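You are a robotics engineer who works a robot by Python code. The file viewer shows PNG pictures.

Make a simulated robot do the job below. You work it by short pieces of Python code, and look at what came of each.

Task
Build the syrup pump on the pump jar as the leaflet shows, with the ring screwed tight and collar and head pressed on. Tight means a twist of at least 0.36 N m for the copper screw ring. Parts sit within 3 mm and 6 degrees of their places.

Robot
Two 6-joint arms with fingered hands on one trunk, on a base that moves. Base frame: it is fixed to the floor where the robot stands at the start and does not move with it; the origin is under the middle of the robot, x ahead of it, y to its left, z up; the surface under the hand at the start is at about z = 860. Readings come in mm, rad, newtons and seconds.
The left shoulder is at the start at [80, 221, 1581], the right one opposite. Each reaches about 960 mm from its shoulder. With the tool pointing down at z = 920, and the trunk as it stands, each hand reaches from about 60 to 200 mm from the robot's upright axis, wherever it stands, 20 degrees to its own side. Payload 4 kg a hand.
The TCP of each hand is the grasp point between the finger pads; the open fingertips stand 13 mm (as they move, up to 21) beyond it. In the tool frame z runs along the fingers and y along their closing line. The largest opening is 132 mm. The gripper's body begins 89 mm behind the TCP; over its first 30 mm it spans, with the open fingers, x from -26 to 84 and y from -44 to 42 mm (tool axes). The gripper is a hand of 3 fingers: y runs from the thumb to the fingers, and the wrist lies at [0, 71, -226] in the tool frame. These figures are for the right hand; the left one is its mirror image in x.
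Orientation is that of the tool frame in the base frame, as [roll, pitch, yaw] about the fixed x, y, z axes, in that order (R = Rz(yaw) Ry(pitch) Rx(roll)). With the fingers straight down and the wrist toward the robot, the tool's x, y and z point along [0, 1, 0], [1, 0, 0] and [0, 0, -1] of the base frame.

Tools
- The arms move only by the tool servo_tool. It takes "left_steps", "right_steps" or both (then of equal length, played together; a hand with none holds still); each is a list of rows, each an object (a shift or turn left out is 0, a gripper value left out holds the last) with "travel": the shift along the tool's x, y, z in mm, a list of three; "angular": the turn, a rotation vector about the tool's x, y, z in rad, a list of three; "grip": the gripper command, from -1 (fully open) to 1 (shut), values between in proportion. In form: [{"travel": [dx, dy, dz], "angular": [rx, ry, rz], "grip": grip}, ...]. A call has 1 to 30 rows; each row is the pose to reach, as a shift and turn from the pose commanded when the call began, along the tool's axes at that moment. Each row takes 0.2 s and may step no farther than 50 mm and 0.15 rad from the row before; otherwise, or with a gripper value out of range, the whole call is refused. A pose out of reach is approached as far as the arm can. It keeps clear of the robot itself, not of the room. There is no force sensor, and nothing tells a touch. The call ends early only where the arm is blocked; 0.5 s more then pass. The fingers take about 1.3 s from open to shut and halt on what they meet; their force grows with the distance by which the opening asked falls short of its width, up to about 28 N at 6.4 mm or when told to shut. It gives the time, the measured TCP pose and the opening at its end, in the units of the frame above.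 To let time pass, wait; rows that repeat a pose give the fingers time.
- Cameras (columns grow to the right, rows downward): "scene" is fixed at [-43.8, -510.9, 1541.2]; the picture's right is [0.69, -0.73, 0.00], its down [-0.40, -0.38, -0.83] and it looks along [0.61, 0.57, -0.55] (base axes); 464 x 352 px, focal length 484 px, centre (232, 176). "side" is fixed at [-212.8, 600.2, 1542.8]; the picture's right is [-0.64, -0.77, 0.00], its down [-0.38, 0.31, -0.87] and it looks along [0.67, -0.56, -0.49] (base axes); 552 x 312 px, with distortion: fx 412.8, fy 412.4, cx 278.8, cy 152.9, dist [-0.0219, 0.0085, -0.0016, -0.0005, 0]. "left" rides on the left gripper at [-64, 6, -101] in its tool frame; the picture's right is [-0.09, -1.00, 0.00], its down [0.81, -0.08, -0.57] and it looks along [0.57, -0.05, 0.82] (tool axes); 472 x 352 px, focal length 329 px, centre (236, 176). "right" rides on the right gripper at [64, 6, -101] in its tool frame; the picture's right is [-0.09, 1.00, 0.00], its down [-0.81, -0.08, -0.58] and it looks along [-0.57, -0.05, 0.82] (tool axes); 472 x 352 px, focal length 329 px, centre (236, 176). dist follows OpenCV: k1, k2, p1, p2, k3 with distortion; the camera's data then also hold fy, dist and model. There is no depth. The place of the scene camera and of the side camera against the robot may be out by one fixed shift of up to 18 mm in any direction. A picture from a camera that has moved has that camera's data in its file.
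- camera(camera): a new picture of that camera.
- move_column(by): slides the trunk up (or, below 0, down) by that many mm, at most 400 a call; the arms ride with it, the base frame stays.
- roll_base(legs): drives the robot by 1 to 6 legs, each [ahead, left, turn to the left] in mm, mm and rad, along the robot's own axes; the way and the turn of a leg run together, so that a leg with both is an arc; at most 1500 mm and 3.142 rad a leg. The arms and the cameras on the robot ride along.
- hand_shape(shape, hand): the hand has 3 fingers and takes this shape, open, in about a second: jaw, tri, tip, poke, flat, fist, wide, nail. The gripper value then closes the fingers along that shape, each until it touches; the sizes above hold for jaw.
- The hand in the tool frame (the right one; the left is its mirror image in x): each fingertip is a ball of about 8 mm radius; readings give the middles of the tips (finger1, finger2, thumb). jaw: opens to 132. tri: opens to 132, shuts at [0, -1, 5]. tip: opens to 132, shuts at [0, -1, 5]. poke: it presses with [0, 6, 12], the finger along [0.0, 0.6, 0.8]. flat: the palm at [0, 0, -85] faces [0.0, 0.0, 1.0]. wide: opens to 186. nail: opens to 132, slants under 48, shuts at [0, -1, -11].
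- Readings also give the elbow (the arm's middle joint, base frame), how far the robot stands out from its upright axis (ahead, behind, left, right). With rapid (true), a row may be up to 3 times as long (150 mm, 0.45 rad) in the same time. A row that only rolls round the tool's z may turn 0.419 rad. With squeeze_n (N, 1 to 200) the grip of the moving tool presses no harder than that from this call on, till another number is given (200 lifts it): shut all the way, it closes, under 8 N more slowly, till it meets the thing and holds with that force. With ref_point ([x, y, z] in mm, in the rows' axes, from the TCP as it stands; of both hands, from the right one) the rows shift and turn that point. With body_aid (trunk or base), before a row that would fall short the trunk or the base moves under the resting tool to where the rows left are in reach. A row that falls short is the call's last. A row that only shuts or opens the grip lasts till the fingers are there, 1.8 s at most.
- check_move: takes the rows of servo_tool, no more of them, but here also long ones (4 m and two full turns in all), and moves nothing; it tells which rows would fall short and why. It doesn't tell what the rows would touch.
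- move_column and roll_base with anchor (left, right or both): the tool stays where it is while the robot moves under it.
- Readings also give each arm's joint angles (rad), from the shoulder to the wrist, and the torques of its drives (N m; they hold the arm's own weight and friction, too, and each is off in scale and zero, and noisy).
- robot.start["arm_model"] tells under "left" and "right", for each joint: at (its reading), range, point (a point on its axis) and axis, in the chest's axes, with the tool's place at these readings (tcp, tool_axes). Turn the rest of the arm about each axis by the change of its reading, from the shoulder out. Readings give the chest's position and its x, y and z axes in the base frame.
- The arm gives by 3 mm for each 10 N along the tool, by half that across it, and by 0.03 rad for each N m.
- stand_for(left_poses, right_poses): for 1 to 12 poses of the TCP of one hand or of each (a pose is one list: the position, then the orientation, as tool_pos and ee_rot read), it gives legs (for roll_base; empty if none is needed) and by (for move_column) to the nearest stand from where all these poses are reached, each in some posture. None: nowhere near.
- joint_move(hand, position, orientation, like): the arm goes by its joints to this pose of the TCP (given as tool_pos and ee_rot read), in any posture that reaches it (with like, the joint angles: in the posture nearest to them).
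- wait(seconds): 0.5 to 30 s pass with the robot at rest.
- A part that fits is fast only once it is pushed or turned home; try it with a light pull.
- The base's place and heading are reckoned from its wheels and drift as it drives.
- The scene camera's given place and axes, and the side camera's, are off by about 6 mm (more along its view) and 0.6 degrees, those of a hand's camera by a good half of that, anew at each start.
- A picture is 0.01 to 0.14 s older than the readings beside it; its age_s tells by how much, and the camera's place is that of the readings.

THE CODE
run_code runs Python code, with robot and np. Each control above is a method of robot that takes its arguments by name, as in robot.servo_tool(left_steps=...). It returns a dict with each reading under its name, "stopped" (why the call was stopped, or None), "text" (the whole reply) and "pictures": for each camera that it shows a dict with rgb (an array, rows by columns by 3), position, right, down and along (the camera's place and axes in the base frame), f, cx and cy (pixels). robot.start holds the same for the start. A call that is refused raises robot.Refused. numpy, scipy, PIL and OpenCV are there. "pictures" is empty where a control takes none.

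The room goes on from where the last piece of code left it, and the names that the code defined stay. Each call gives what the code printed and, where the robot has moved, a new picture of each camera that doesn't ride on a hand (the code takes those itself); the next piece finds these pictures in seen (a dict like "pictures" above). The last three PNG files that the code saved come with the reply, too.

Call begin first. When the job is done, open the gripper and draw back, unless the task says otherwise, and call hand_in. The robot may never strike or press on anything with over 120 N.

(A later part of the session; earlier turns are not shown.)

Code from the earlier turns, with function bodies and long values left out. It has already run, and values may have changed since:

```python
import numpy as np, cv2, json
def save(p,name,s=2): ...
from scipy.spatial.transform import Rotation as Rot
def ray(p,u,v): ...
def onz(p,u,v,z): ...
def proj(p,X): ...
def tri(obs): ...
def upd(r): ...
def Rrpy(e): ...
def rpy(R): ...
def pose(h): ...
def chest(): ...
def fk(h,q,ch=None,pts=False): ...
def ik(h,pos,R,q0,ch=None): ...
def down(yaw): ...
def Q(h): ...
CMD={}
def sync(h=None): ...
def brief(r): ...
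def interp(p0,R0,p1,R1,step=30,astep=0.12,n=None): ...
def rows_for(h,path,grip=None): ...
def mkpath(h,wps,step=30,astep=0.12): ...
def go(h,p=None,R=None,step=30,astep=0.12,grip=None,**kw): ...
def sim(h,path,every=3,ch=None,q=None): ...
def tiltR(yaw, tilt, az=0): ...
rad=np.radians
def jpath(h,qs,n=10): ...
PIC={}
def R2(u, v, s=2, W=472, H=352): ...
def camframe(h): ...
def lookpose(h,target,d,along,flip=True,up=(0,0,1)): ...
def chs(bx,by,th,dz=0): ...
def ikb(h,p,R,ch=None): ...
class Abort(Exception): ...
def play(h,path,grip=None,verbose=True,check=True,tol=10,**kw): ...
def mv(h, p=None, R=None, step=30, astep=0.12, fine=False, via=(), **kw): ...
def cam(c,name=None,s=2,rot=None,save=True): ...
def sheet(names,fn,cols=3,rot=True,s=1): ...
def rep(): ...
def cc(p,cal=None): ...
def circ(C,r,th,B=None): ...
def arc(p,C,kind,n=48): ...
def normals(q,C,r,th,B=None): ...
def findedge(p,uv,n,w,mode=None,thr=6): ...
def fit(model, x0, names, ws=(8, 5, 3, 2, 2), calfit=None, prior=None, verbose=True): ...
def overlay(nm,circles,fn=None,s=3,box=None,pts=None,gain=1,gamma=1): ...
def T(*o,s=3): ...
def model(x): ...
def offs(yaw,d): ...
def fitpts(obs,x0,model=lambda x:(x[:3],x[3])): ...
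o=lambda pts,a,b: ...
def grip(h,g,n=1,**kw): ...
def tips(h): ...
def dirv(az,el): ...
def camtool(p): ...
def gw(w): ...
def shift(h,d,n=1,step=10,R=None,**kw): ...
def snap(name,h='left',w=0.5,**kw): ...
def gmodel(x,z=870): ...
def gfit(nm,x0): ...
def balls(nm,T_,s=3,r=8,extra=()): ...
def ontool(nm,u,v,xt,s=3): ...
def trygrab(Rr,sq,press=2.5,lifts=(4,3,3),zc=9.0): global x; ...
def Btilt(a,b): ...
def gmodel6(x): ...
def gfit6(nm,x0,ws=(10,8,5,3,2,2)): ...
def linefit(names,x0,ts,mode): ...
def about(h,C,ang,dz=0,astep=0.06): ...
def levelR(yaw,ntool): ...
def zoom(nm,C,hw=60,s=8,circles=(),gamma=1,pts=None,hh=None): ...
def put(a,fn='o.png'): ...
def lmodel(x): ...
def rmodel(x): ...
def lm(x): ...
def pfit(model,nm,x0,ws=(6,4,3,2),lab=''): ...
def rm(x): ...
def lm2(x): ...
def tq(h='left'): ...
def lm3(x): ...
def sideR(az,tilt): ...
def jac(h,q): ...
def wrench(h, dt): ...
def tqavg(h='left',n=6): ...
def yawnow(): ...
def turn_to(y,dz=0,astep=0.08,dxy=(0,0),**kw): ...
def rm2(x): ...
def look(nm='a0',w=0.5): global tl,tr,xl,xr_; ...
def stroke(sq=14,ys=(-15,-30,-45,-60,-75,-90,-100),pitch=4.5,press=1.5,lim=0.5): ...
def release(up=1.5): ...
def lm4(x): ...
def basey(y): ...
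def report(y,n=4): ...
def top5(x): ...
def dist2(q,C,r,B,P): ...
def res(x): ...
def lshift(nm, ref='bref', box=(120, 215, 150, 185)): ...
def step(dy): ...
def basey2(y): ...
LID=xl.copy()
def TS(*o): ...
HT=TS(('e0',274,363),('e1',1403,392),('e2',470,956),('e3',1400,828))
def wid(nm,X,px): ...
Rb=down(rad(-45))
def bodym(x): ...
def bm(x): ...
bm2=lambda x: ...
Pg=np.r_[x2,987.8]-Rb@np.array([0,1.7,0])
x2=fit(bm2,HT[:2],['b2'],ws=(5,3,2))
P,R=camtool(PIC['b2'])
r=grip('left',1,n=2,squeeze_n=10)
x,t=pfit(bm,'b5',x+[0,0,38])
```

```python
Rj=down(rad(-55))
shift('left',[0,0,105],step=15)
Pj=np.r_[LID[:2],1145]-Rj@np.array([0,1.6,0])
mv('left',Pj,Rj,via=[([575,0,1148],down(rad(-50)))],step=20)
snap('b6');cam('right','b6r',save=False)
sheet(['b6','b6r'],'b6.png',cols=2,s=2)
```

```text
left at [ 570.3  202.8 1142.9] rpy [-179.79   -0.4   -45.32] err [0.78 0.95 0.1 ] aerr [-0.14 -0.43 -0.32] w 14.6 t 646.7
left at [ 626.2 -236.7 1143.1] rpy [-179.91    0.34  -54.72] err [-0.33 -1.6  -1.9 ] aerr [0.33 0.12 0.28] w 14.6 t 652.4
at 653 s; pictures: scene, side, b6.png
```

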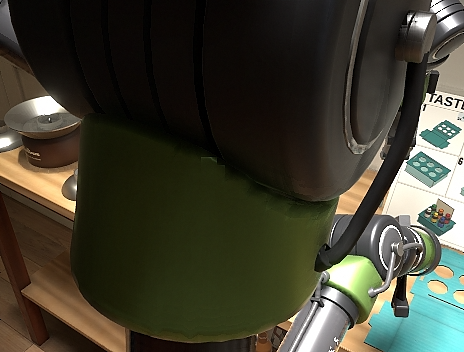

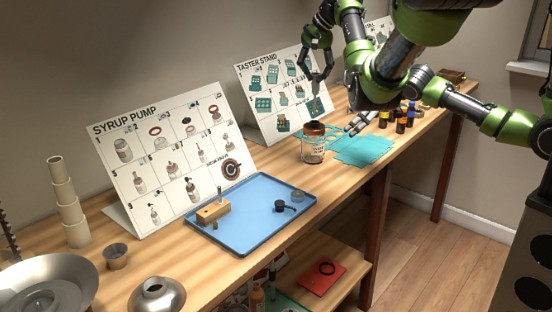

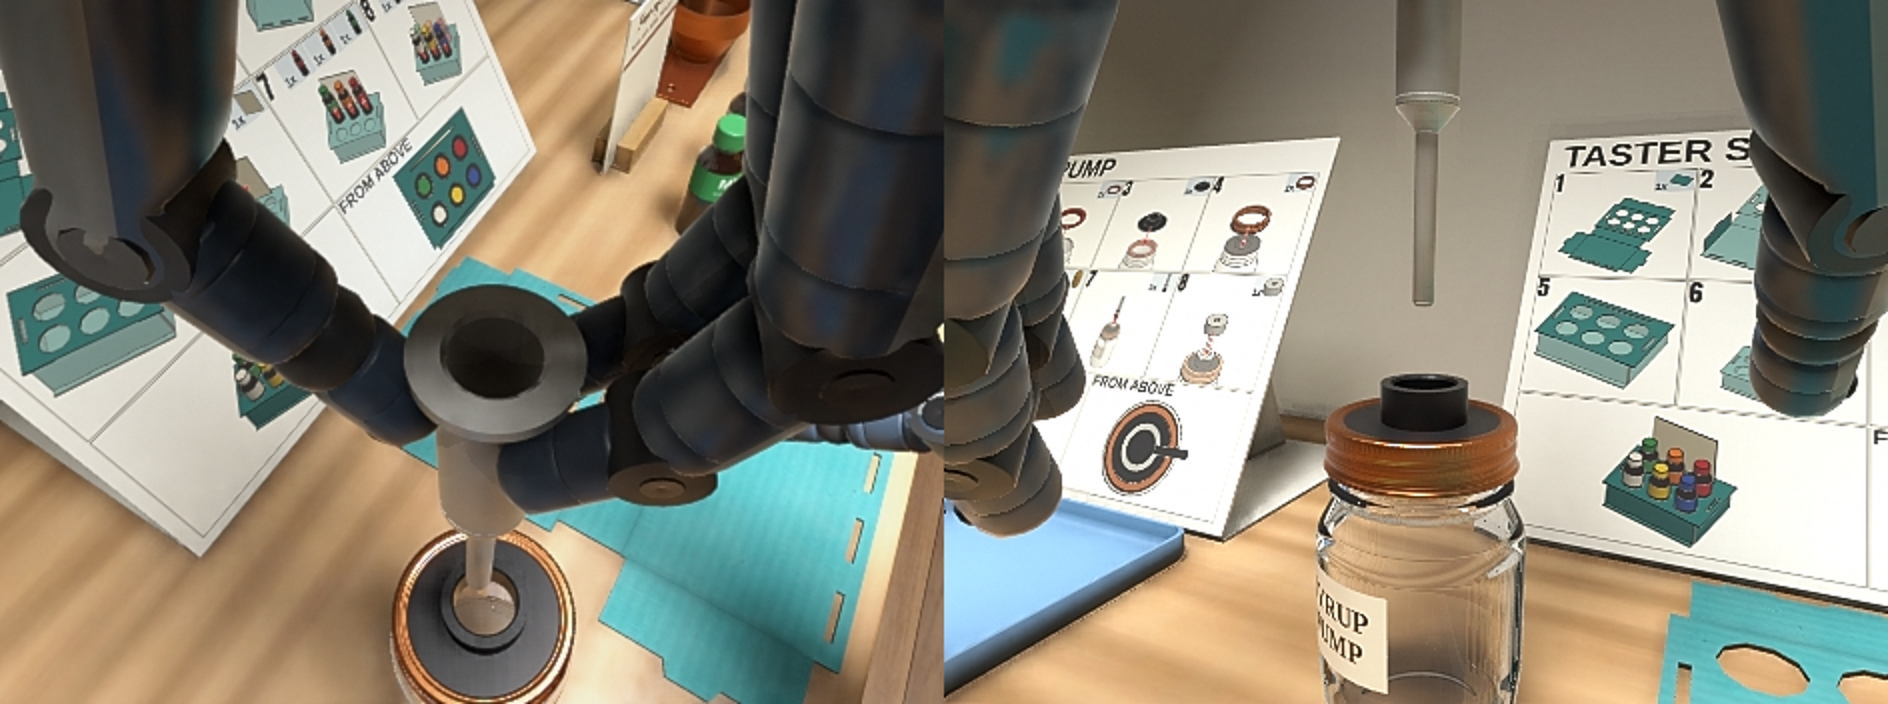

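```python
NK=np.r_[LID[:2],996.8]
def neckm(x):
    C=np.array([x[0],x[1],996.8]);return [(C,16.1,'all',None),(C,11.6,'all',None)]
a=zoom('b6',NK+[0,0,30],hw=50,s=8,hh=60,circles=neckm(NK),gamma=0.7,pts=[NK+[0,0,k] for k in (0,26,87)])
b=zoom('b6r',NK+[0,0,60],hw=50,s=5,hh=96,circles=neckm(NK),gamma=0.7,pts=[NK+[0,0,k] for k in (0,26,60,87,110)])
put(np.hstack([a,b]),'z.png')
```

```text
at 653 s; pictures: z.png
```

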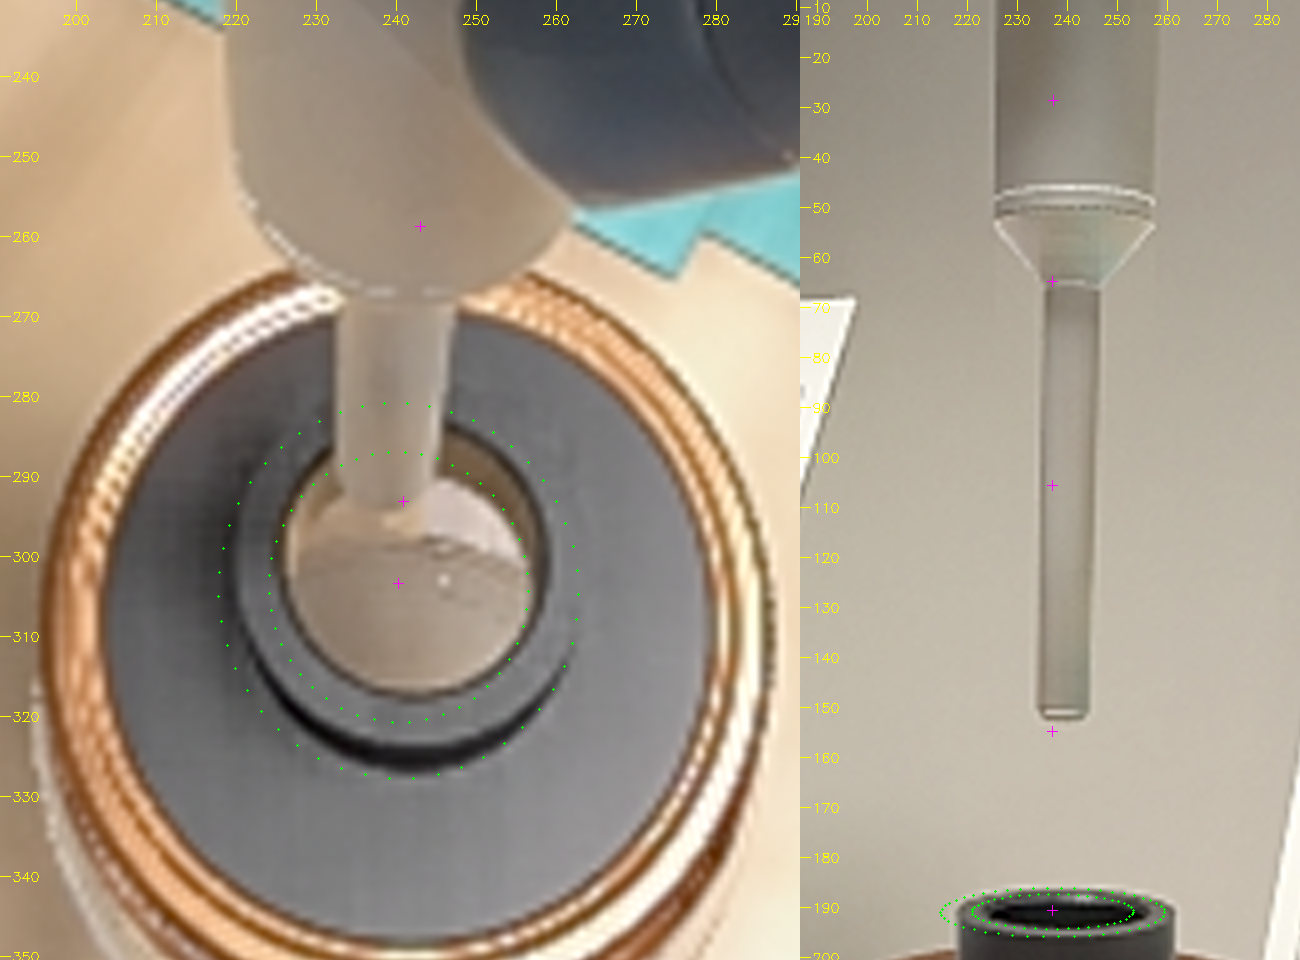

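```python
Rj2=Rj@Rot.from_rotvec(rad(np.array([-0.7,1.3,0]))).as_matrix()
p=CMD['left'][0]
shift('left',Rj@np.array([-1.0,1.0,0])+[0,0,-10],step=5,R=Rj2)
shift('left',[0,0,-72],step=8)
def both(nm,zc=15,hw=45,g=0.7):
    snap(nm);cam('right',nm+'r',save=False)
    a=zoom(nm,NK+[0,0,zc],hw=60,s=7,hh=60,gamma=g)
    b=zoom(nm+'r',NK+[0,0,zc],hw=40,s=10,hh=42,gamma=g)
    put(np.hstack([a,b]),'z.png')
both('b7')
```

```text
left at [ 626.8 -235.1 1133.6] rpy [179.28  -0.92 -54.66] err [ 1.66 -0.25 -1.4 ] aerr [0.3  0.24 0.33] w 14.6 t 653.9
left at [ 627.  -234.4 1061.2] rpy [179.16  -1.09 -54.6 ] err [ 1.86  0.45 -1.8 ] aerr [0.09 0.23 0.39] w 14.6 t 656.2
at 657 s; pictures: scene, side, z.png
```

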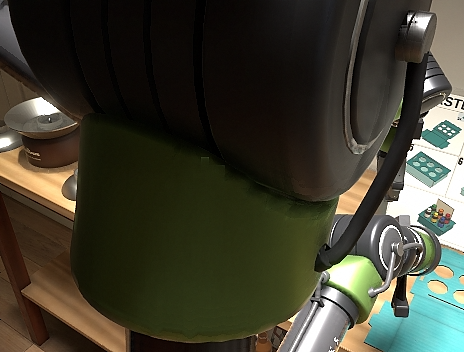

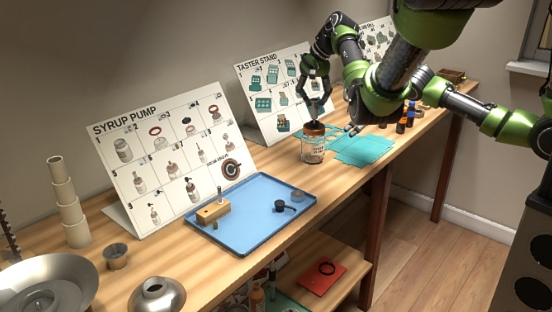

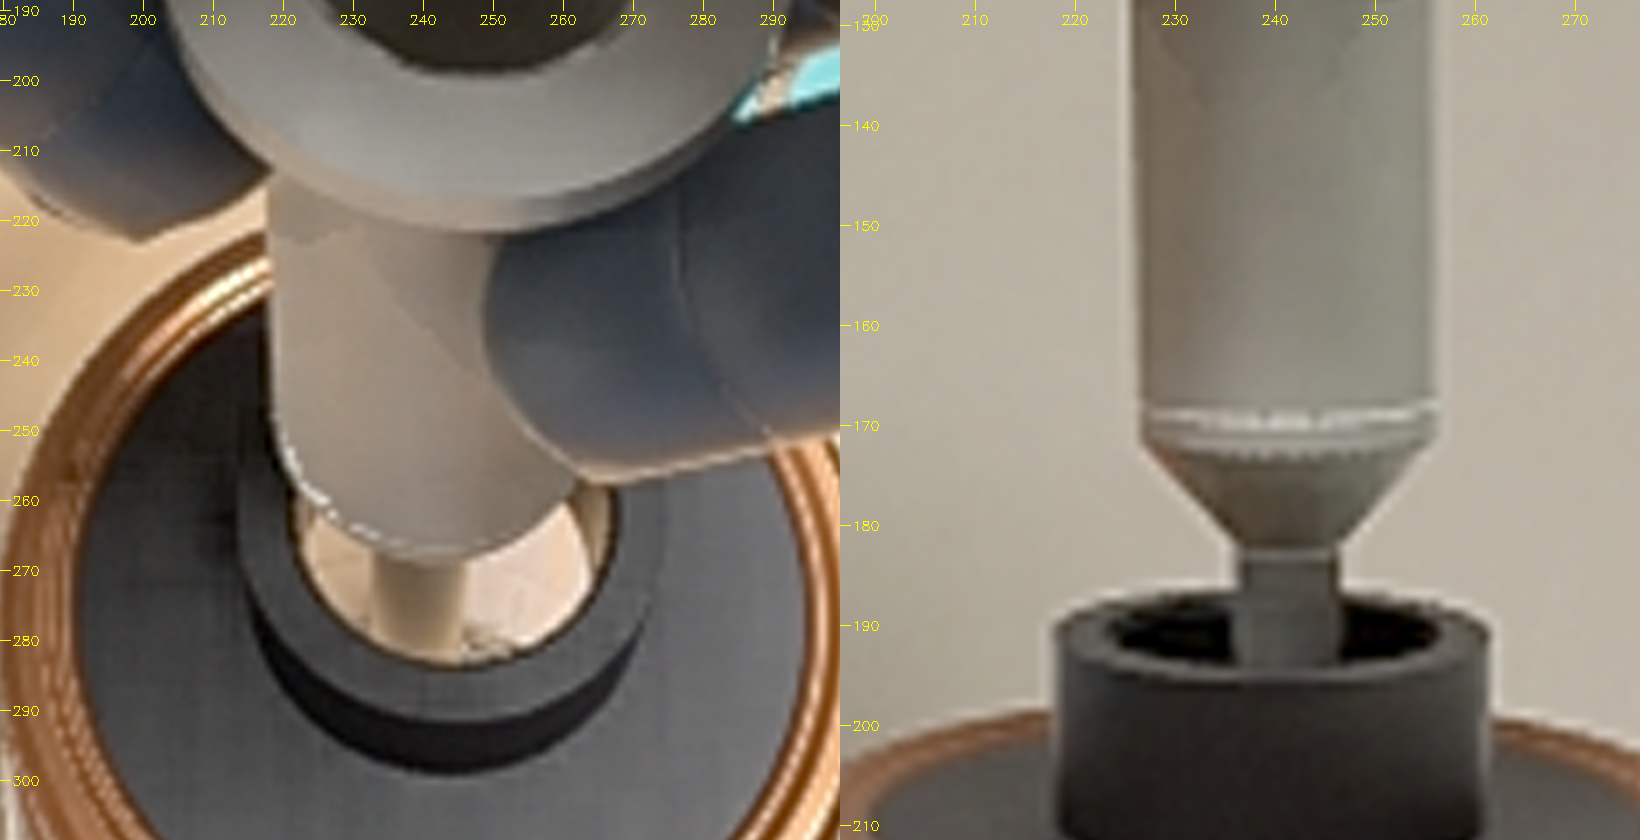

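```python
shift('left',Rj@np.array([-1.2,1.9,0])+[0,0,-4],step=3)
shift('left',[0,0,-5],step=3)
both('b8',zc=8)
```

```text
left at [ 623.9 -234.7 1057. ] rpy [179.16  -1.09 -54.6 ] err [ 1.01  0.26 -2.  ] aerr [0.09 0.23 0.39] w 14.6 t 657.4
left at [ 623.9 -236.5 1053. ] rpy [179.16  -1.09 -54.72] err [ 1.01 -1.54 -1.  ] aerr [0.09 0.23 0.27] w 14.6 t 658.1
at 659 s; pictures: scene, side, z.png
```

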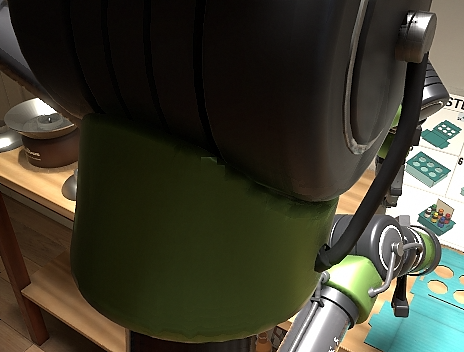

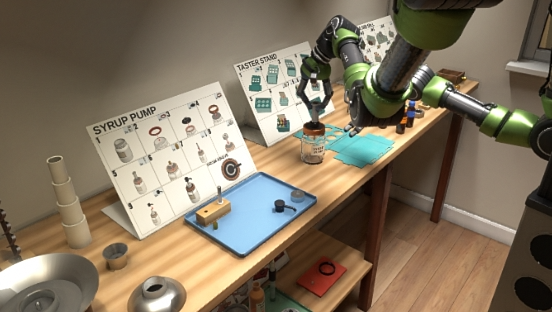

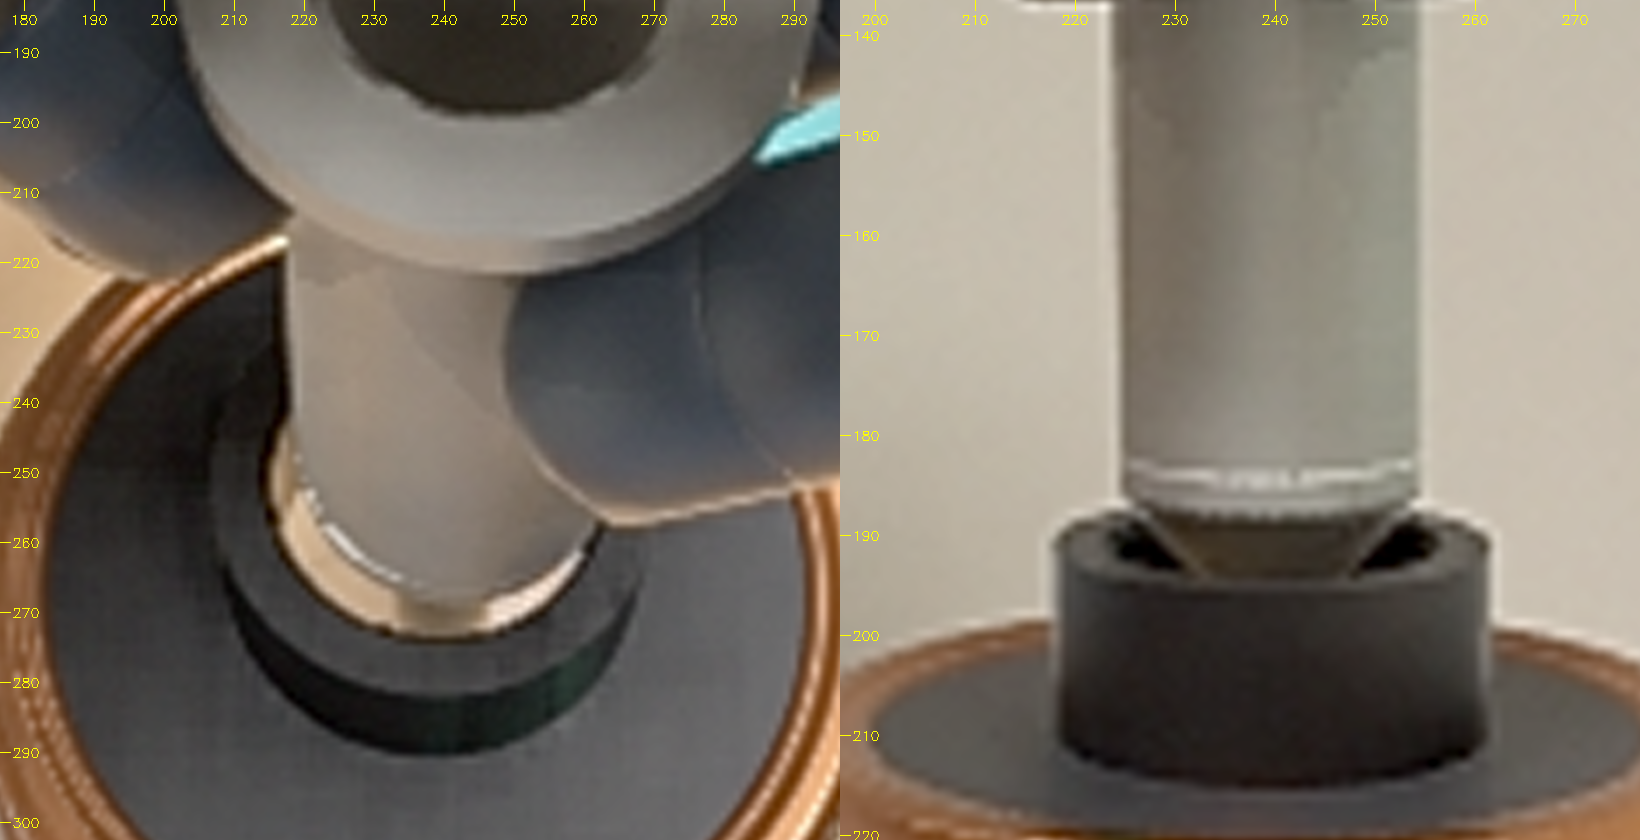

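```python
shift('left',Rj@np.array([0,-1.3,0])+[0,0,-1.5],step=3)
both('b9',zc=8)
```

```text
left at [ 623.5 -234.4 1050.2] rpy [179.16  -1.09 -54.72] err [-0.46 -0.19 -2.3 ] aerr [0.09 0.23 0.27] w 14.6 t 659.1
at 660 s; pictures: scene, side, z.png
```

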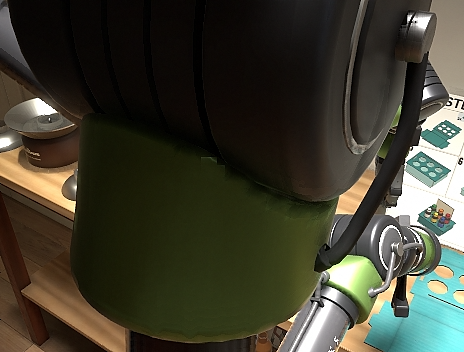

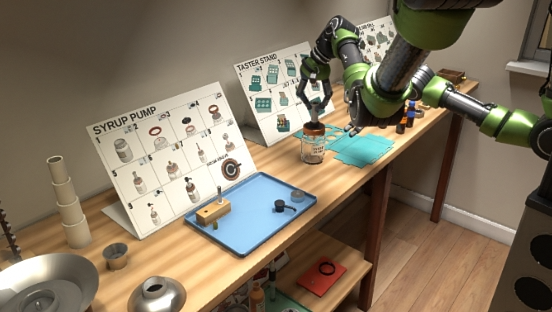

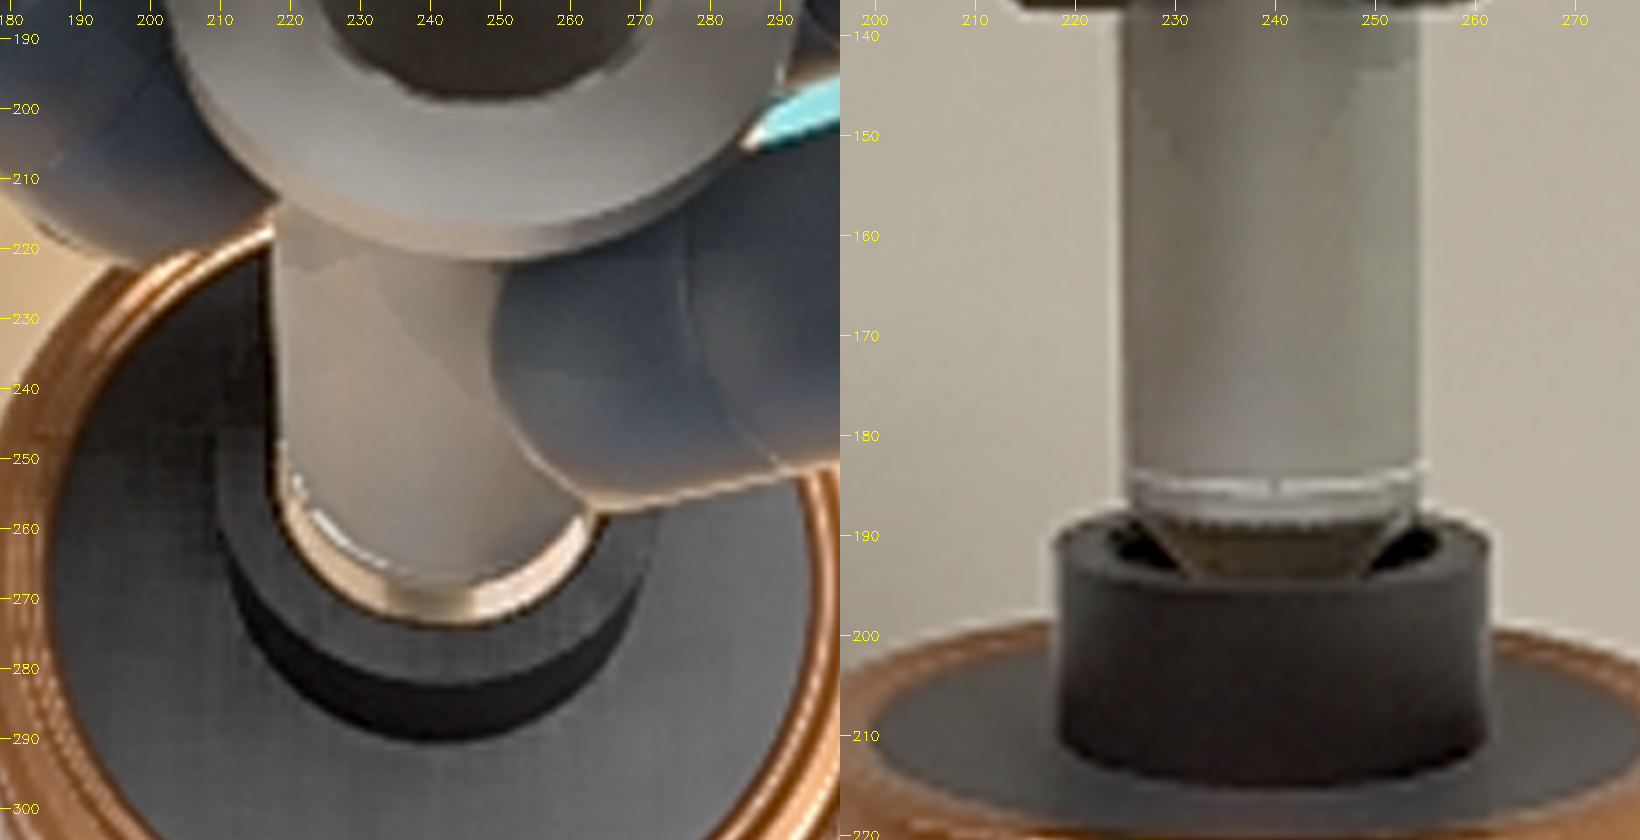

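```python
t0=np.array(tq('left'))
shift('left',[0,0,-14],step=2.5)
print(np.array(tq('left'))-t0)
both('b10',zc=8)
```

```text
left at [ 624.4 -234.4 1037.3] rpy [179.16  -1.09 -54.72] err [ 0.44 -0.19 -1.2 ] aerr [0.09 0.23 0.27] w 12.2 t 661.4
[ 1.17 -0.35  0.36 -0.49 -0.18  0.07 -0.06]
at 662 s; pictures: scene, side, z.png
```

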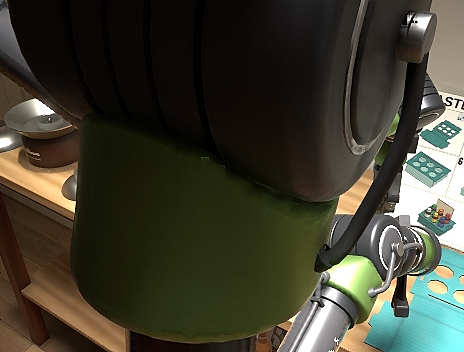

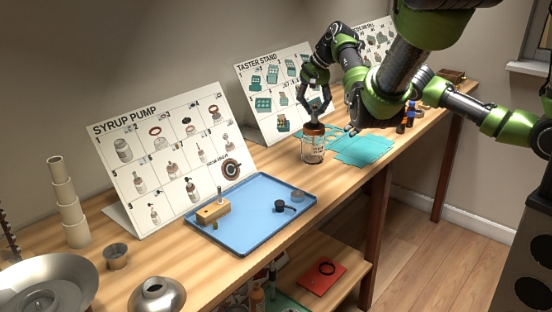

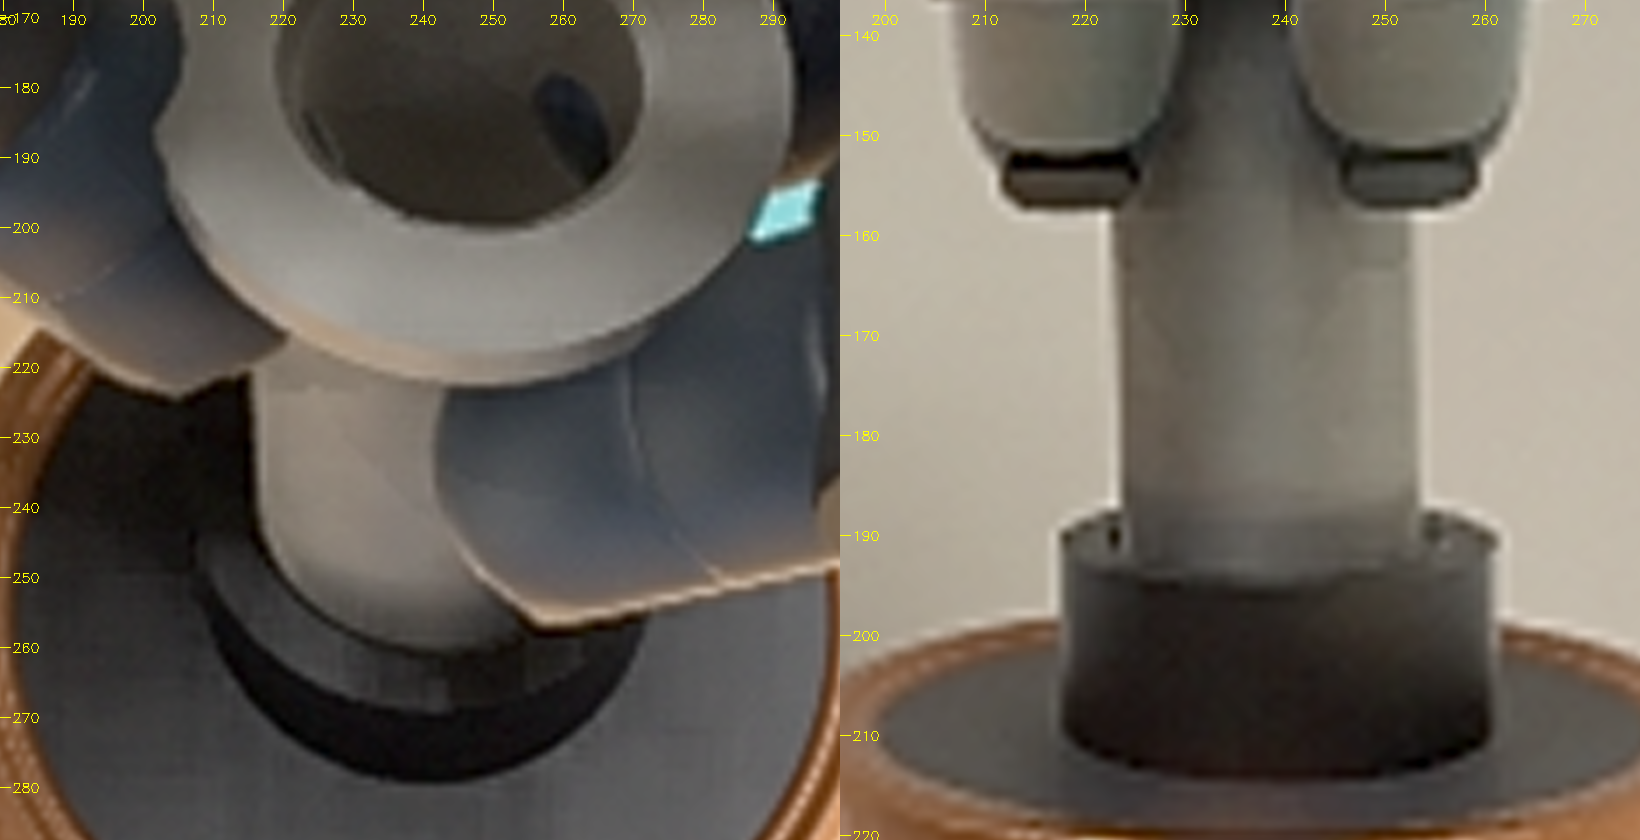

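```python
print(tips('left'))
sheet(['b9','b9r','b10','b10r'],'z.png',cols=2,s=2)
```

```text
[[-12.4   9.    3.4]
 [ 12.3  11.9   3.4]
 [  0.  -13.5   2.7]]
at 662 s; pictures: z.png
```

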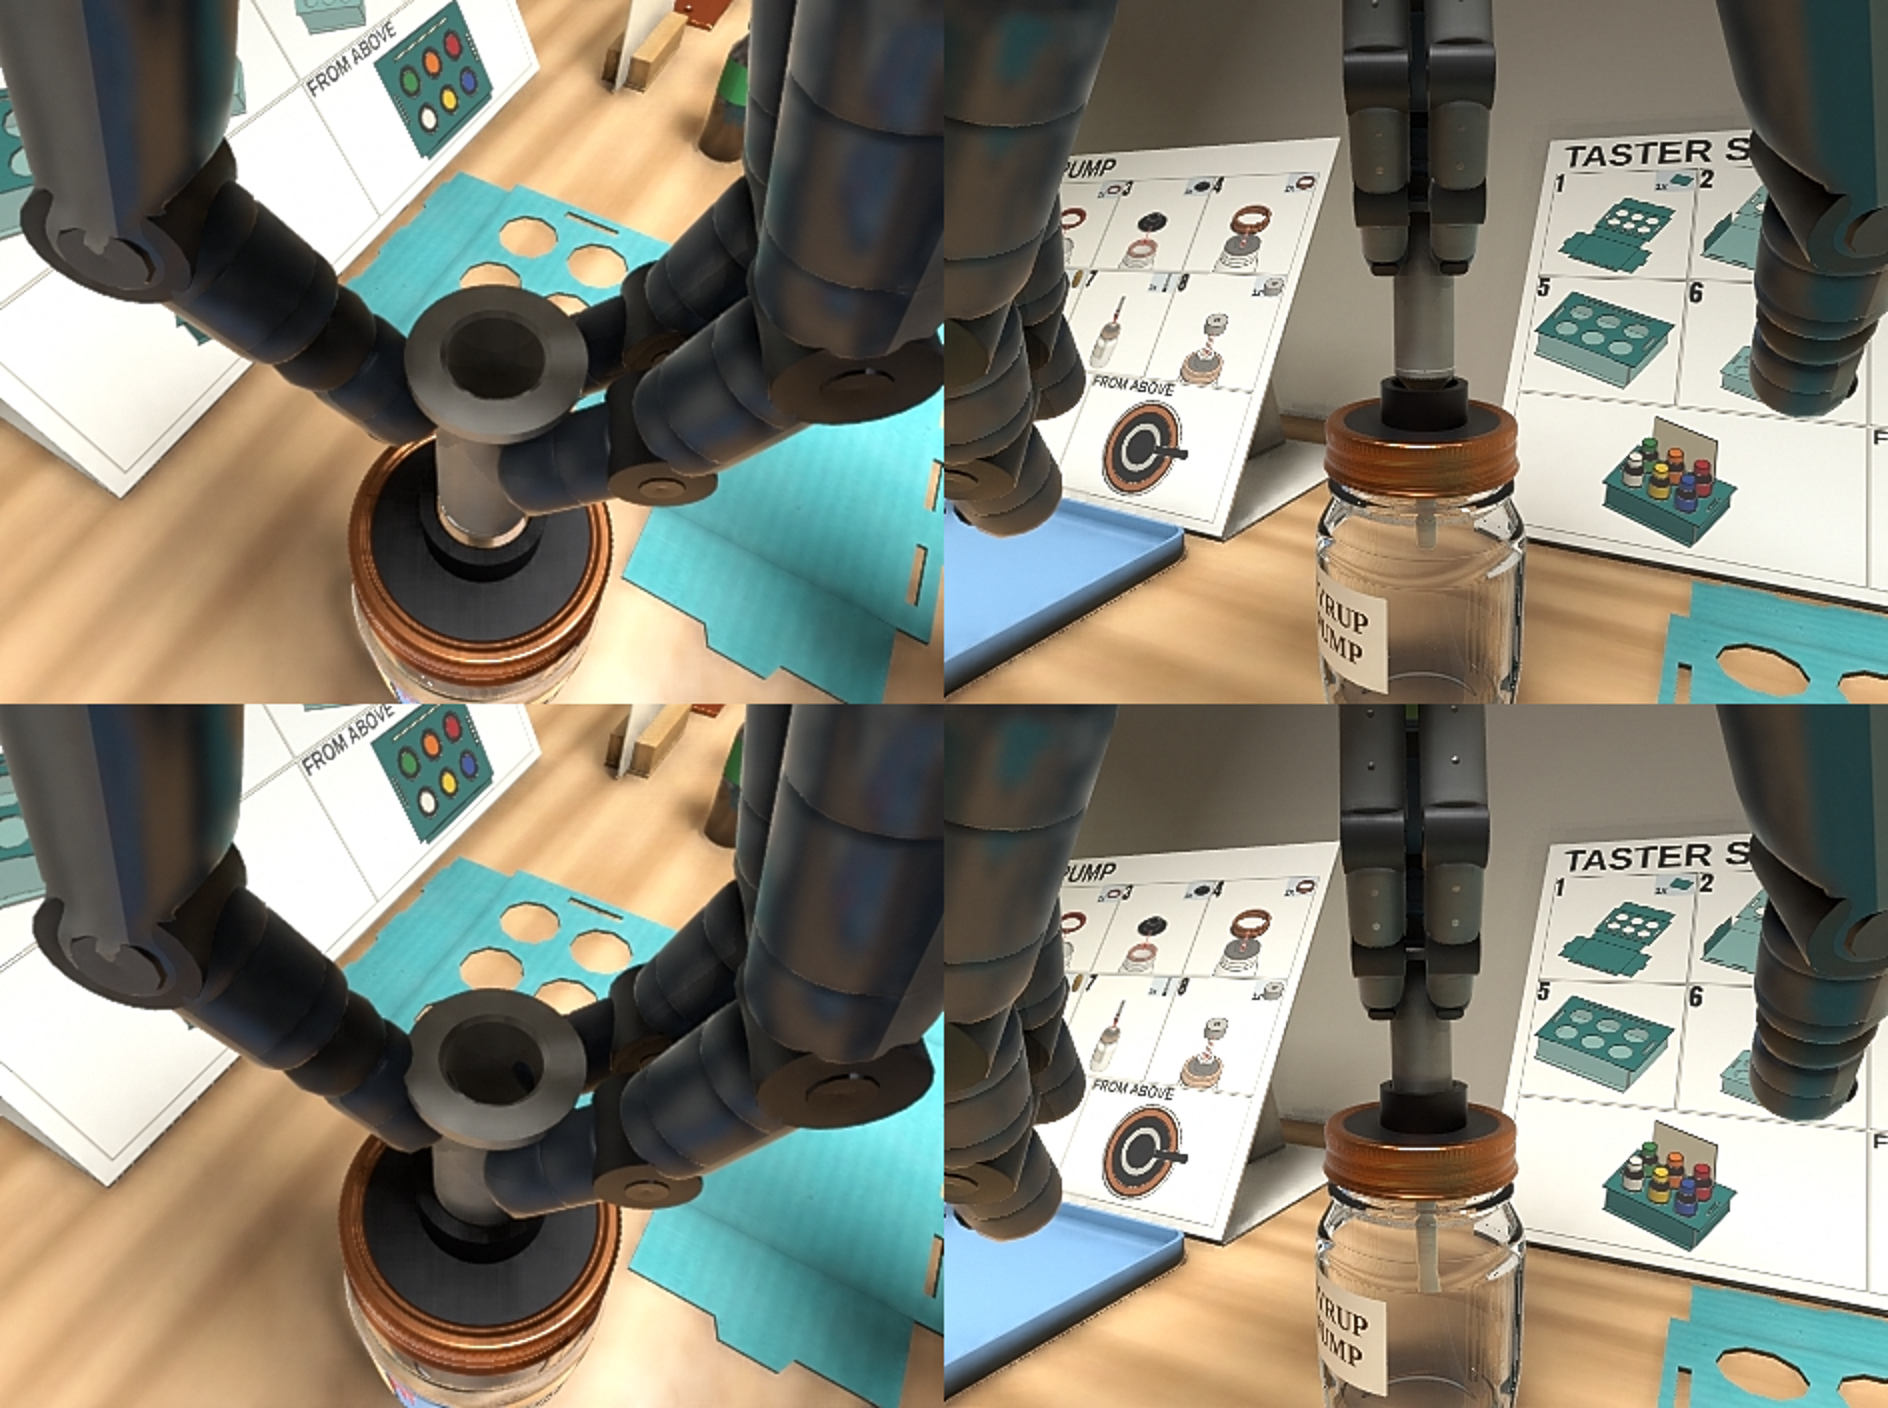

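```python
r=grip('left',1,n=3,squeeze_n=3);print(r['left_gripper_width'],tips('left'))
both('b11',zc=8)
```

```text
11.5 [[-12.4   9.    3.4]
 [ 11.3  13.6   4. ]
 [ -0.2 -13.9   4. ]]
at 663 s; pictures: scene, side, z.png
```

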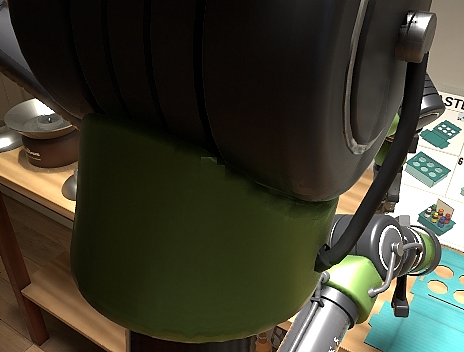

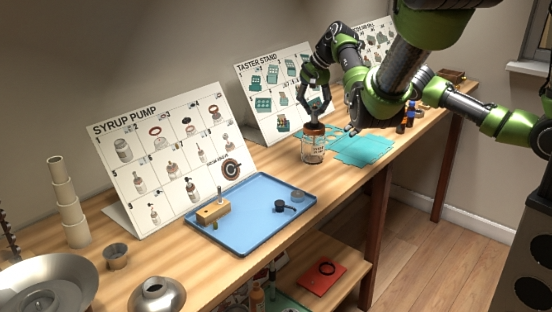

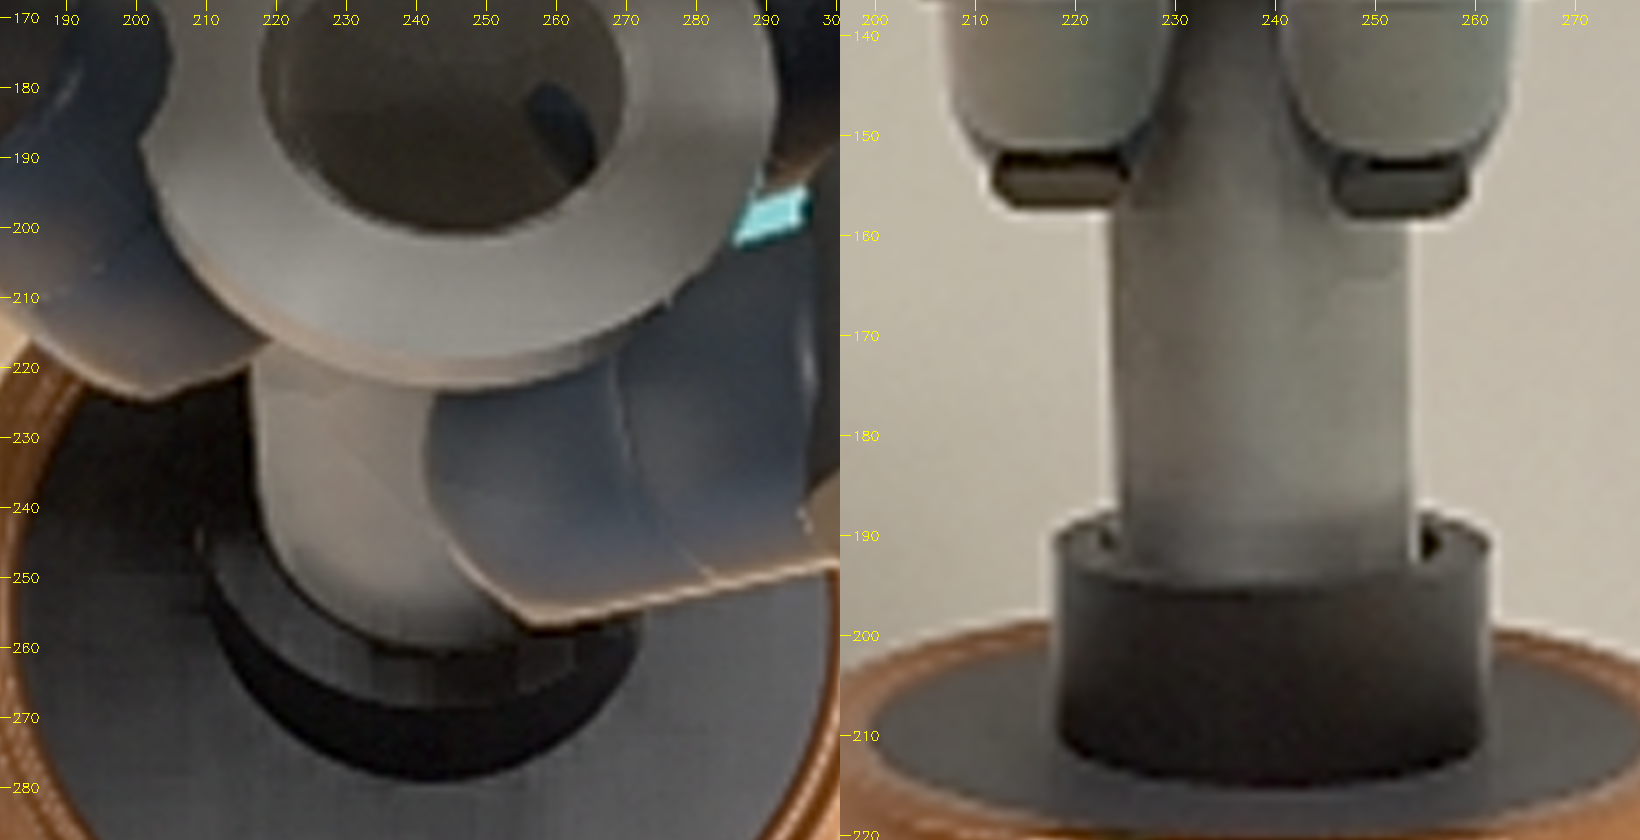

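```python
r=grip('left',gw(18.5),n=3,squeeze_n=3);print(r['left_gripper_width'],tips('left'))
both('b12',zc=8)
```

```text
17.9 [[-11.5  14.5   5.3]
 [ 12.2  17.1   4.8]
 [  0.3 -17.8   4. ]]
at 665 s; pictures: scene, side, z.png
```

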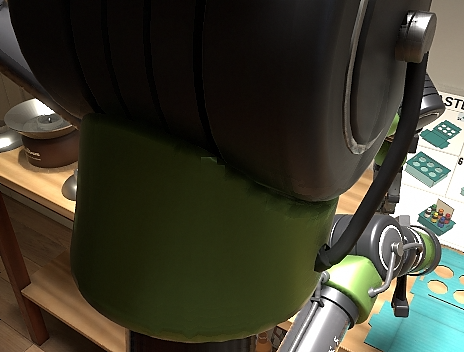

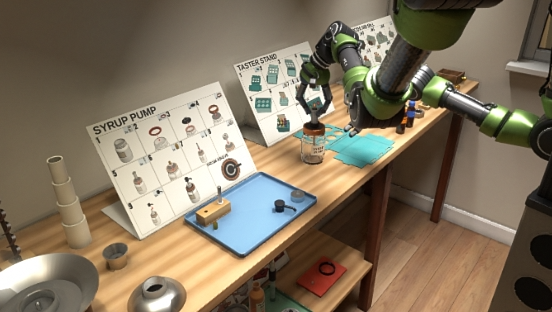

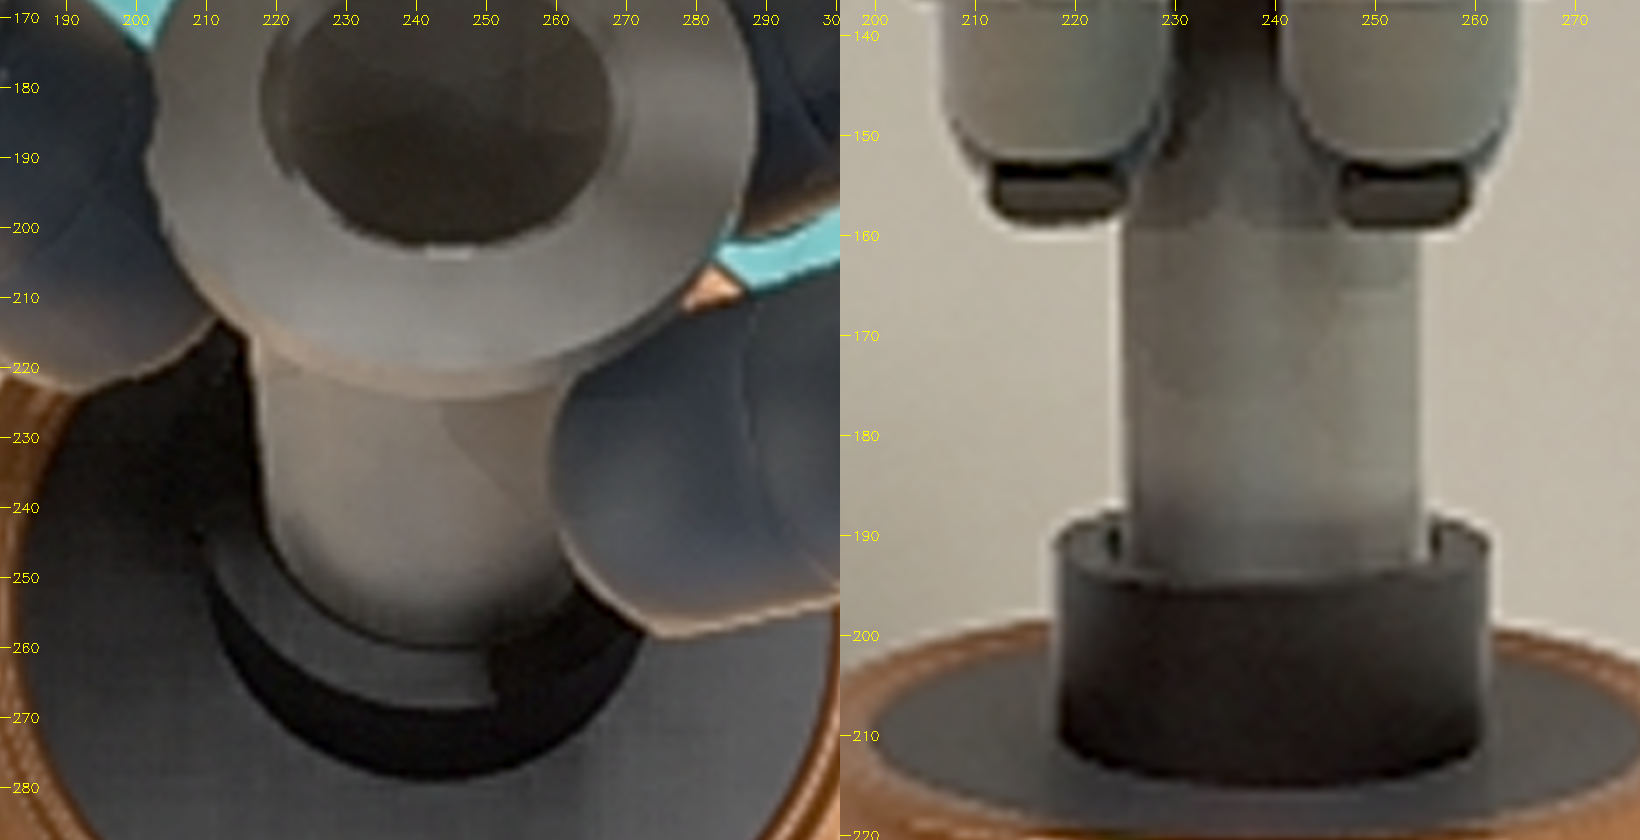

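```python
shift('left',Rj@np.array([1.5,0,0])+[0,0,-8],step=2.5)
shift('left',[0,0,-10],step=2.5)
both('b13',zc=8)
```

```text
left at [ 625.8 -235.6 1027.9] rpy [179.16  -1.09 -54.72] err [ 0.98 -0.16 -2.6 ] aerr [0.09 0.23 0.27] w 18.3 t 666.4
left at [ 625.3 -235.9 1018.9] rpy [179.16  -1.09 -54.6 ] err [ 0.48 -0.46 -1.6 ] aerr [0.09 0.23 0.39] w 18.9 t 667.8
at 668 s; pictures: scene, side, z.png
```

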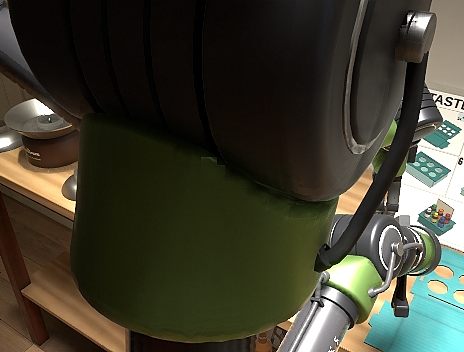

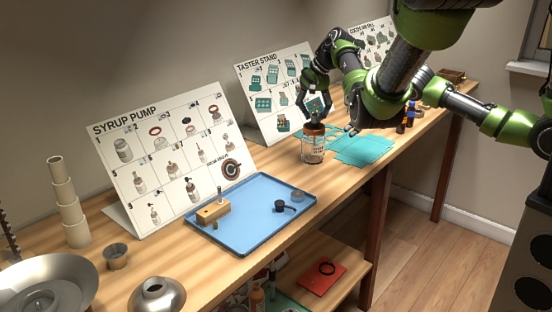

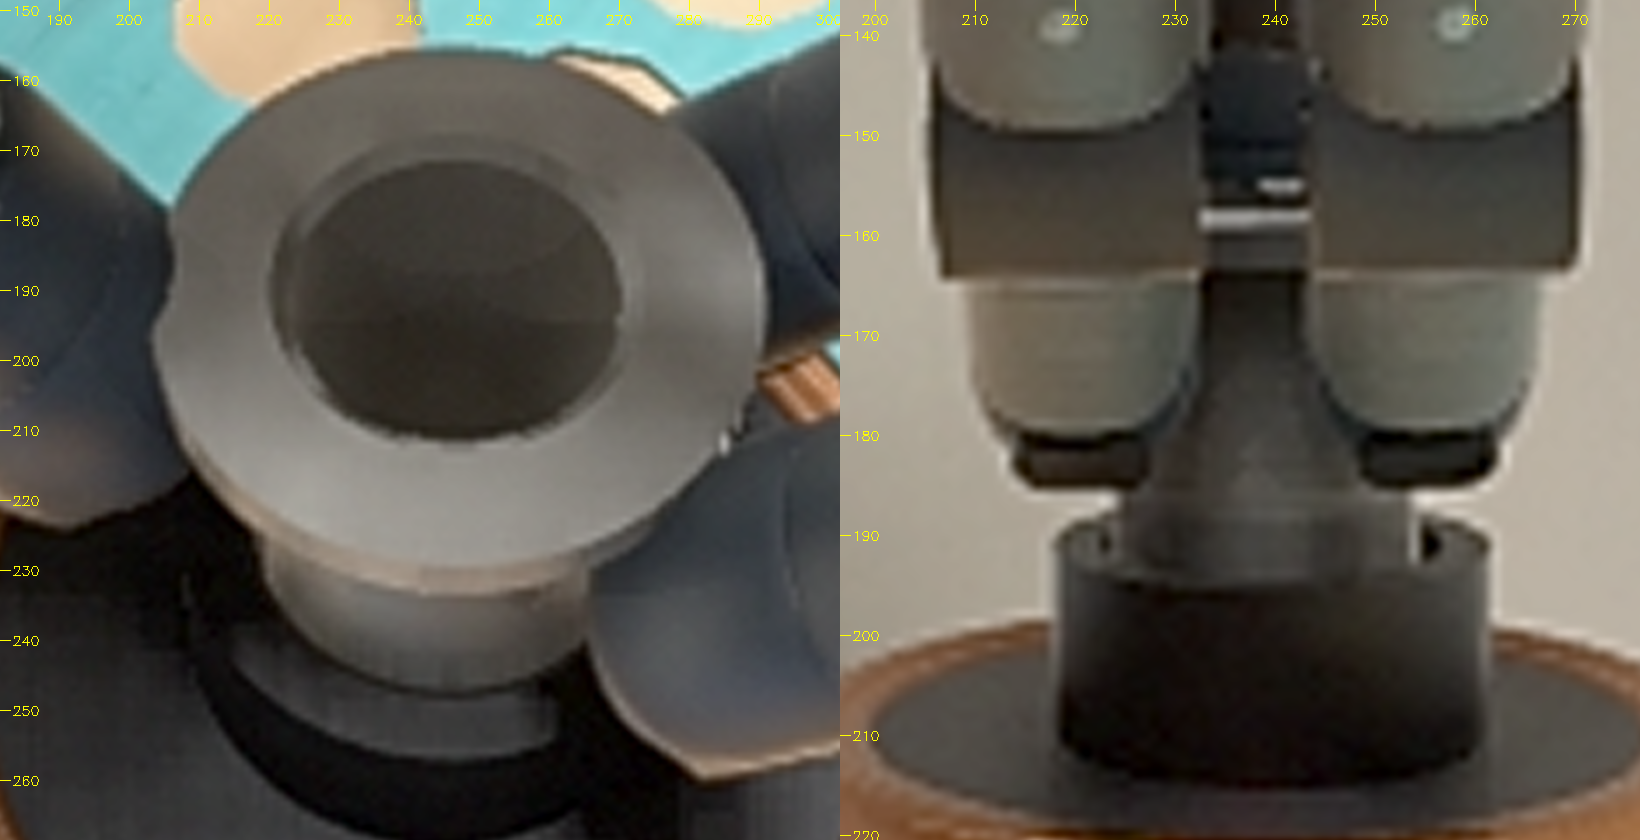

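```python
shift('left',[0,0,-3],step=3)
for w in (23,27,31,36,50):
    r=grip('left',gw(w),squeeze_n=3)
print(r['left_gripper_width'])
both('b14',zc=8)
shift('left',[0,0,30],step=10)
snap('b15');cam('right','b15r',save=False)
sheet(['b15','b15r'],'b15.png',cols=2,s=2)
```

```text
left at [ 624.6 -235.3 1015.8] rpy [179.16  -1.09 -54.6 ] err [-0.22  0.14 -1.7 ] aerr [0.09 0.23 0.39] w 18.9 t 668.9
49.4
left at [ 626.1 -234.1 1046.1] rpy [179.16  -1.09 -54.72] err [ 1.28  1.34 -1.4 ] aerr [0.09 0.23 0.27] w 49.3 t 673.9
at 674 s; pictures: scene, side, z.png, b15.png
```

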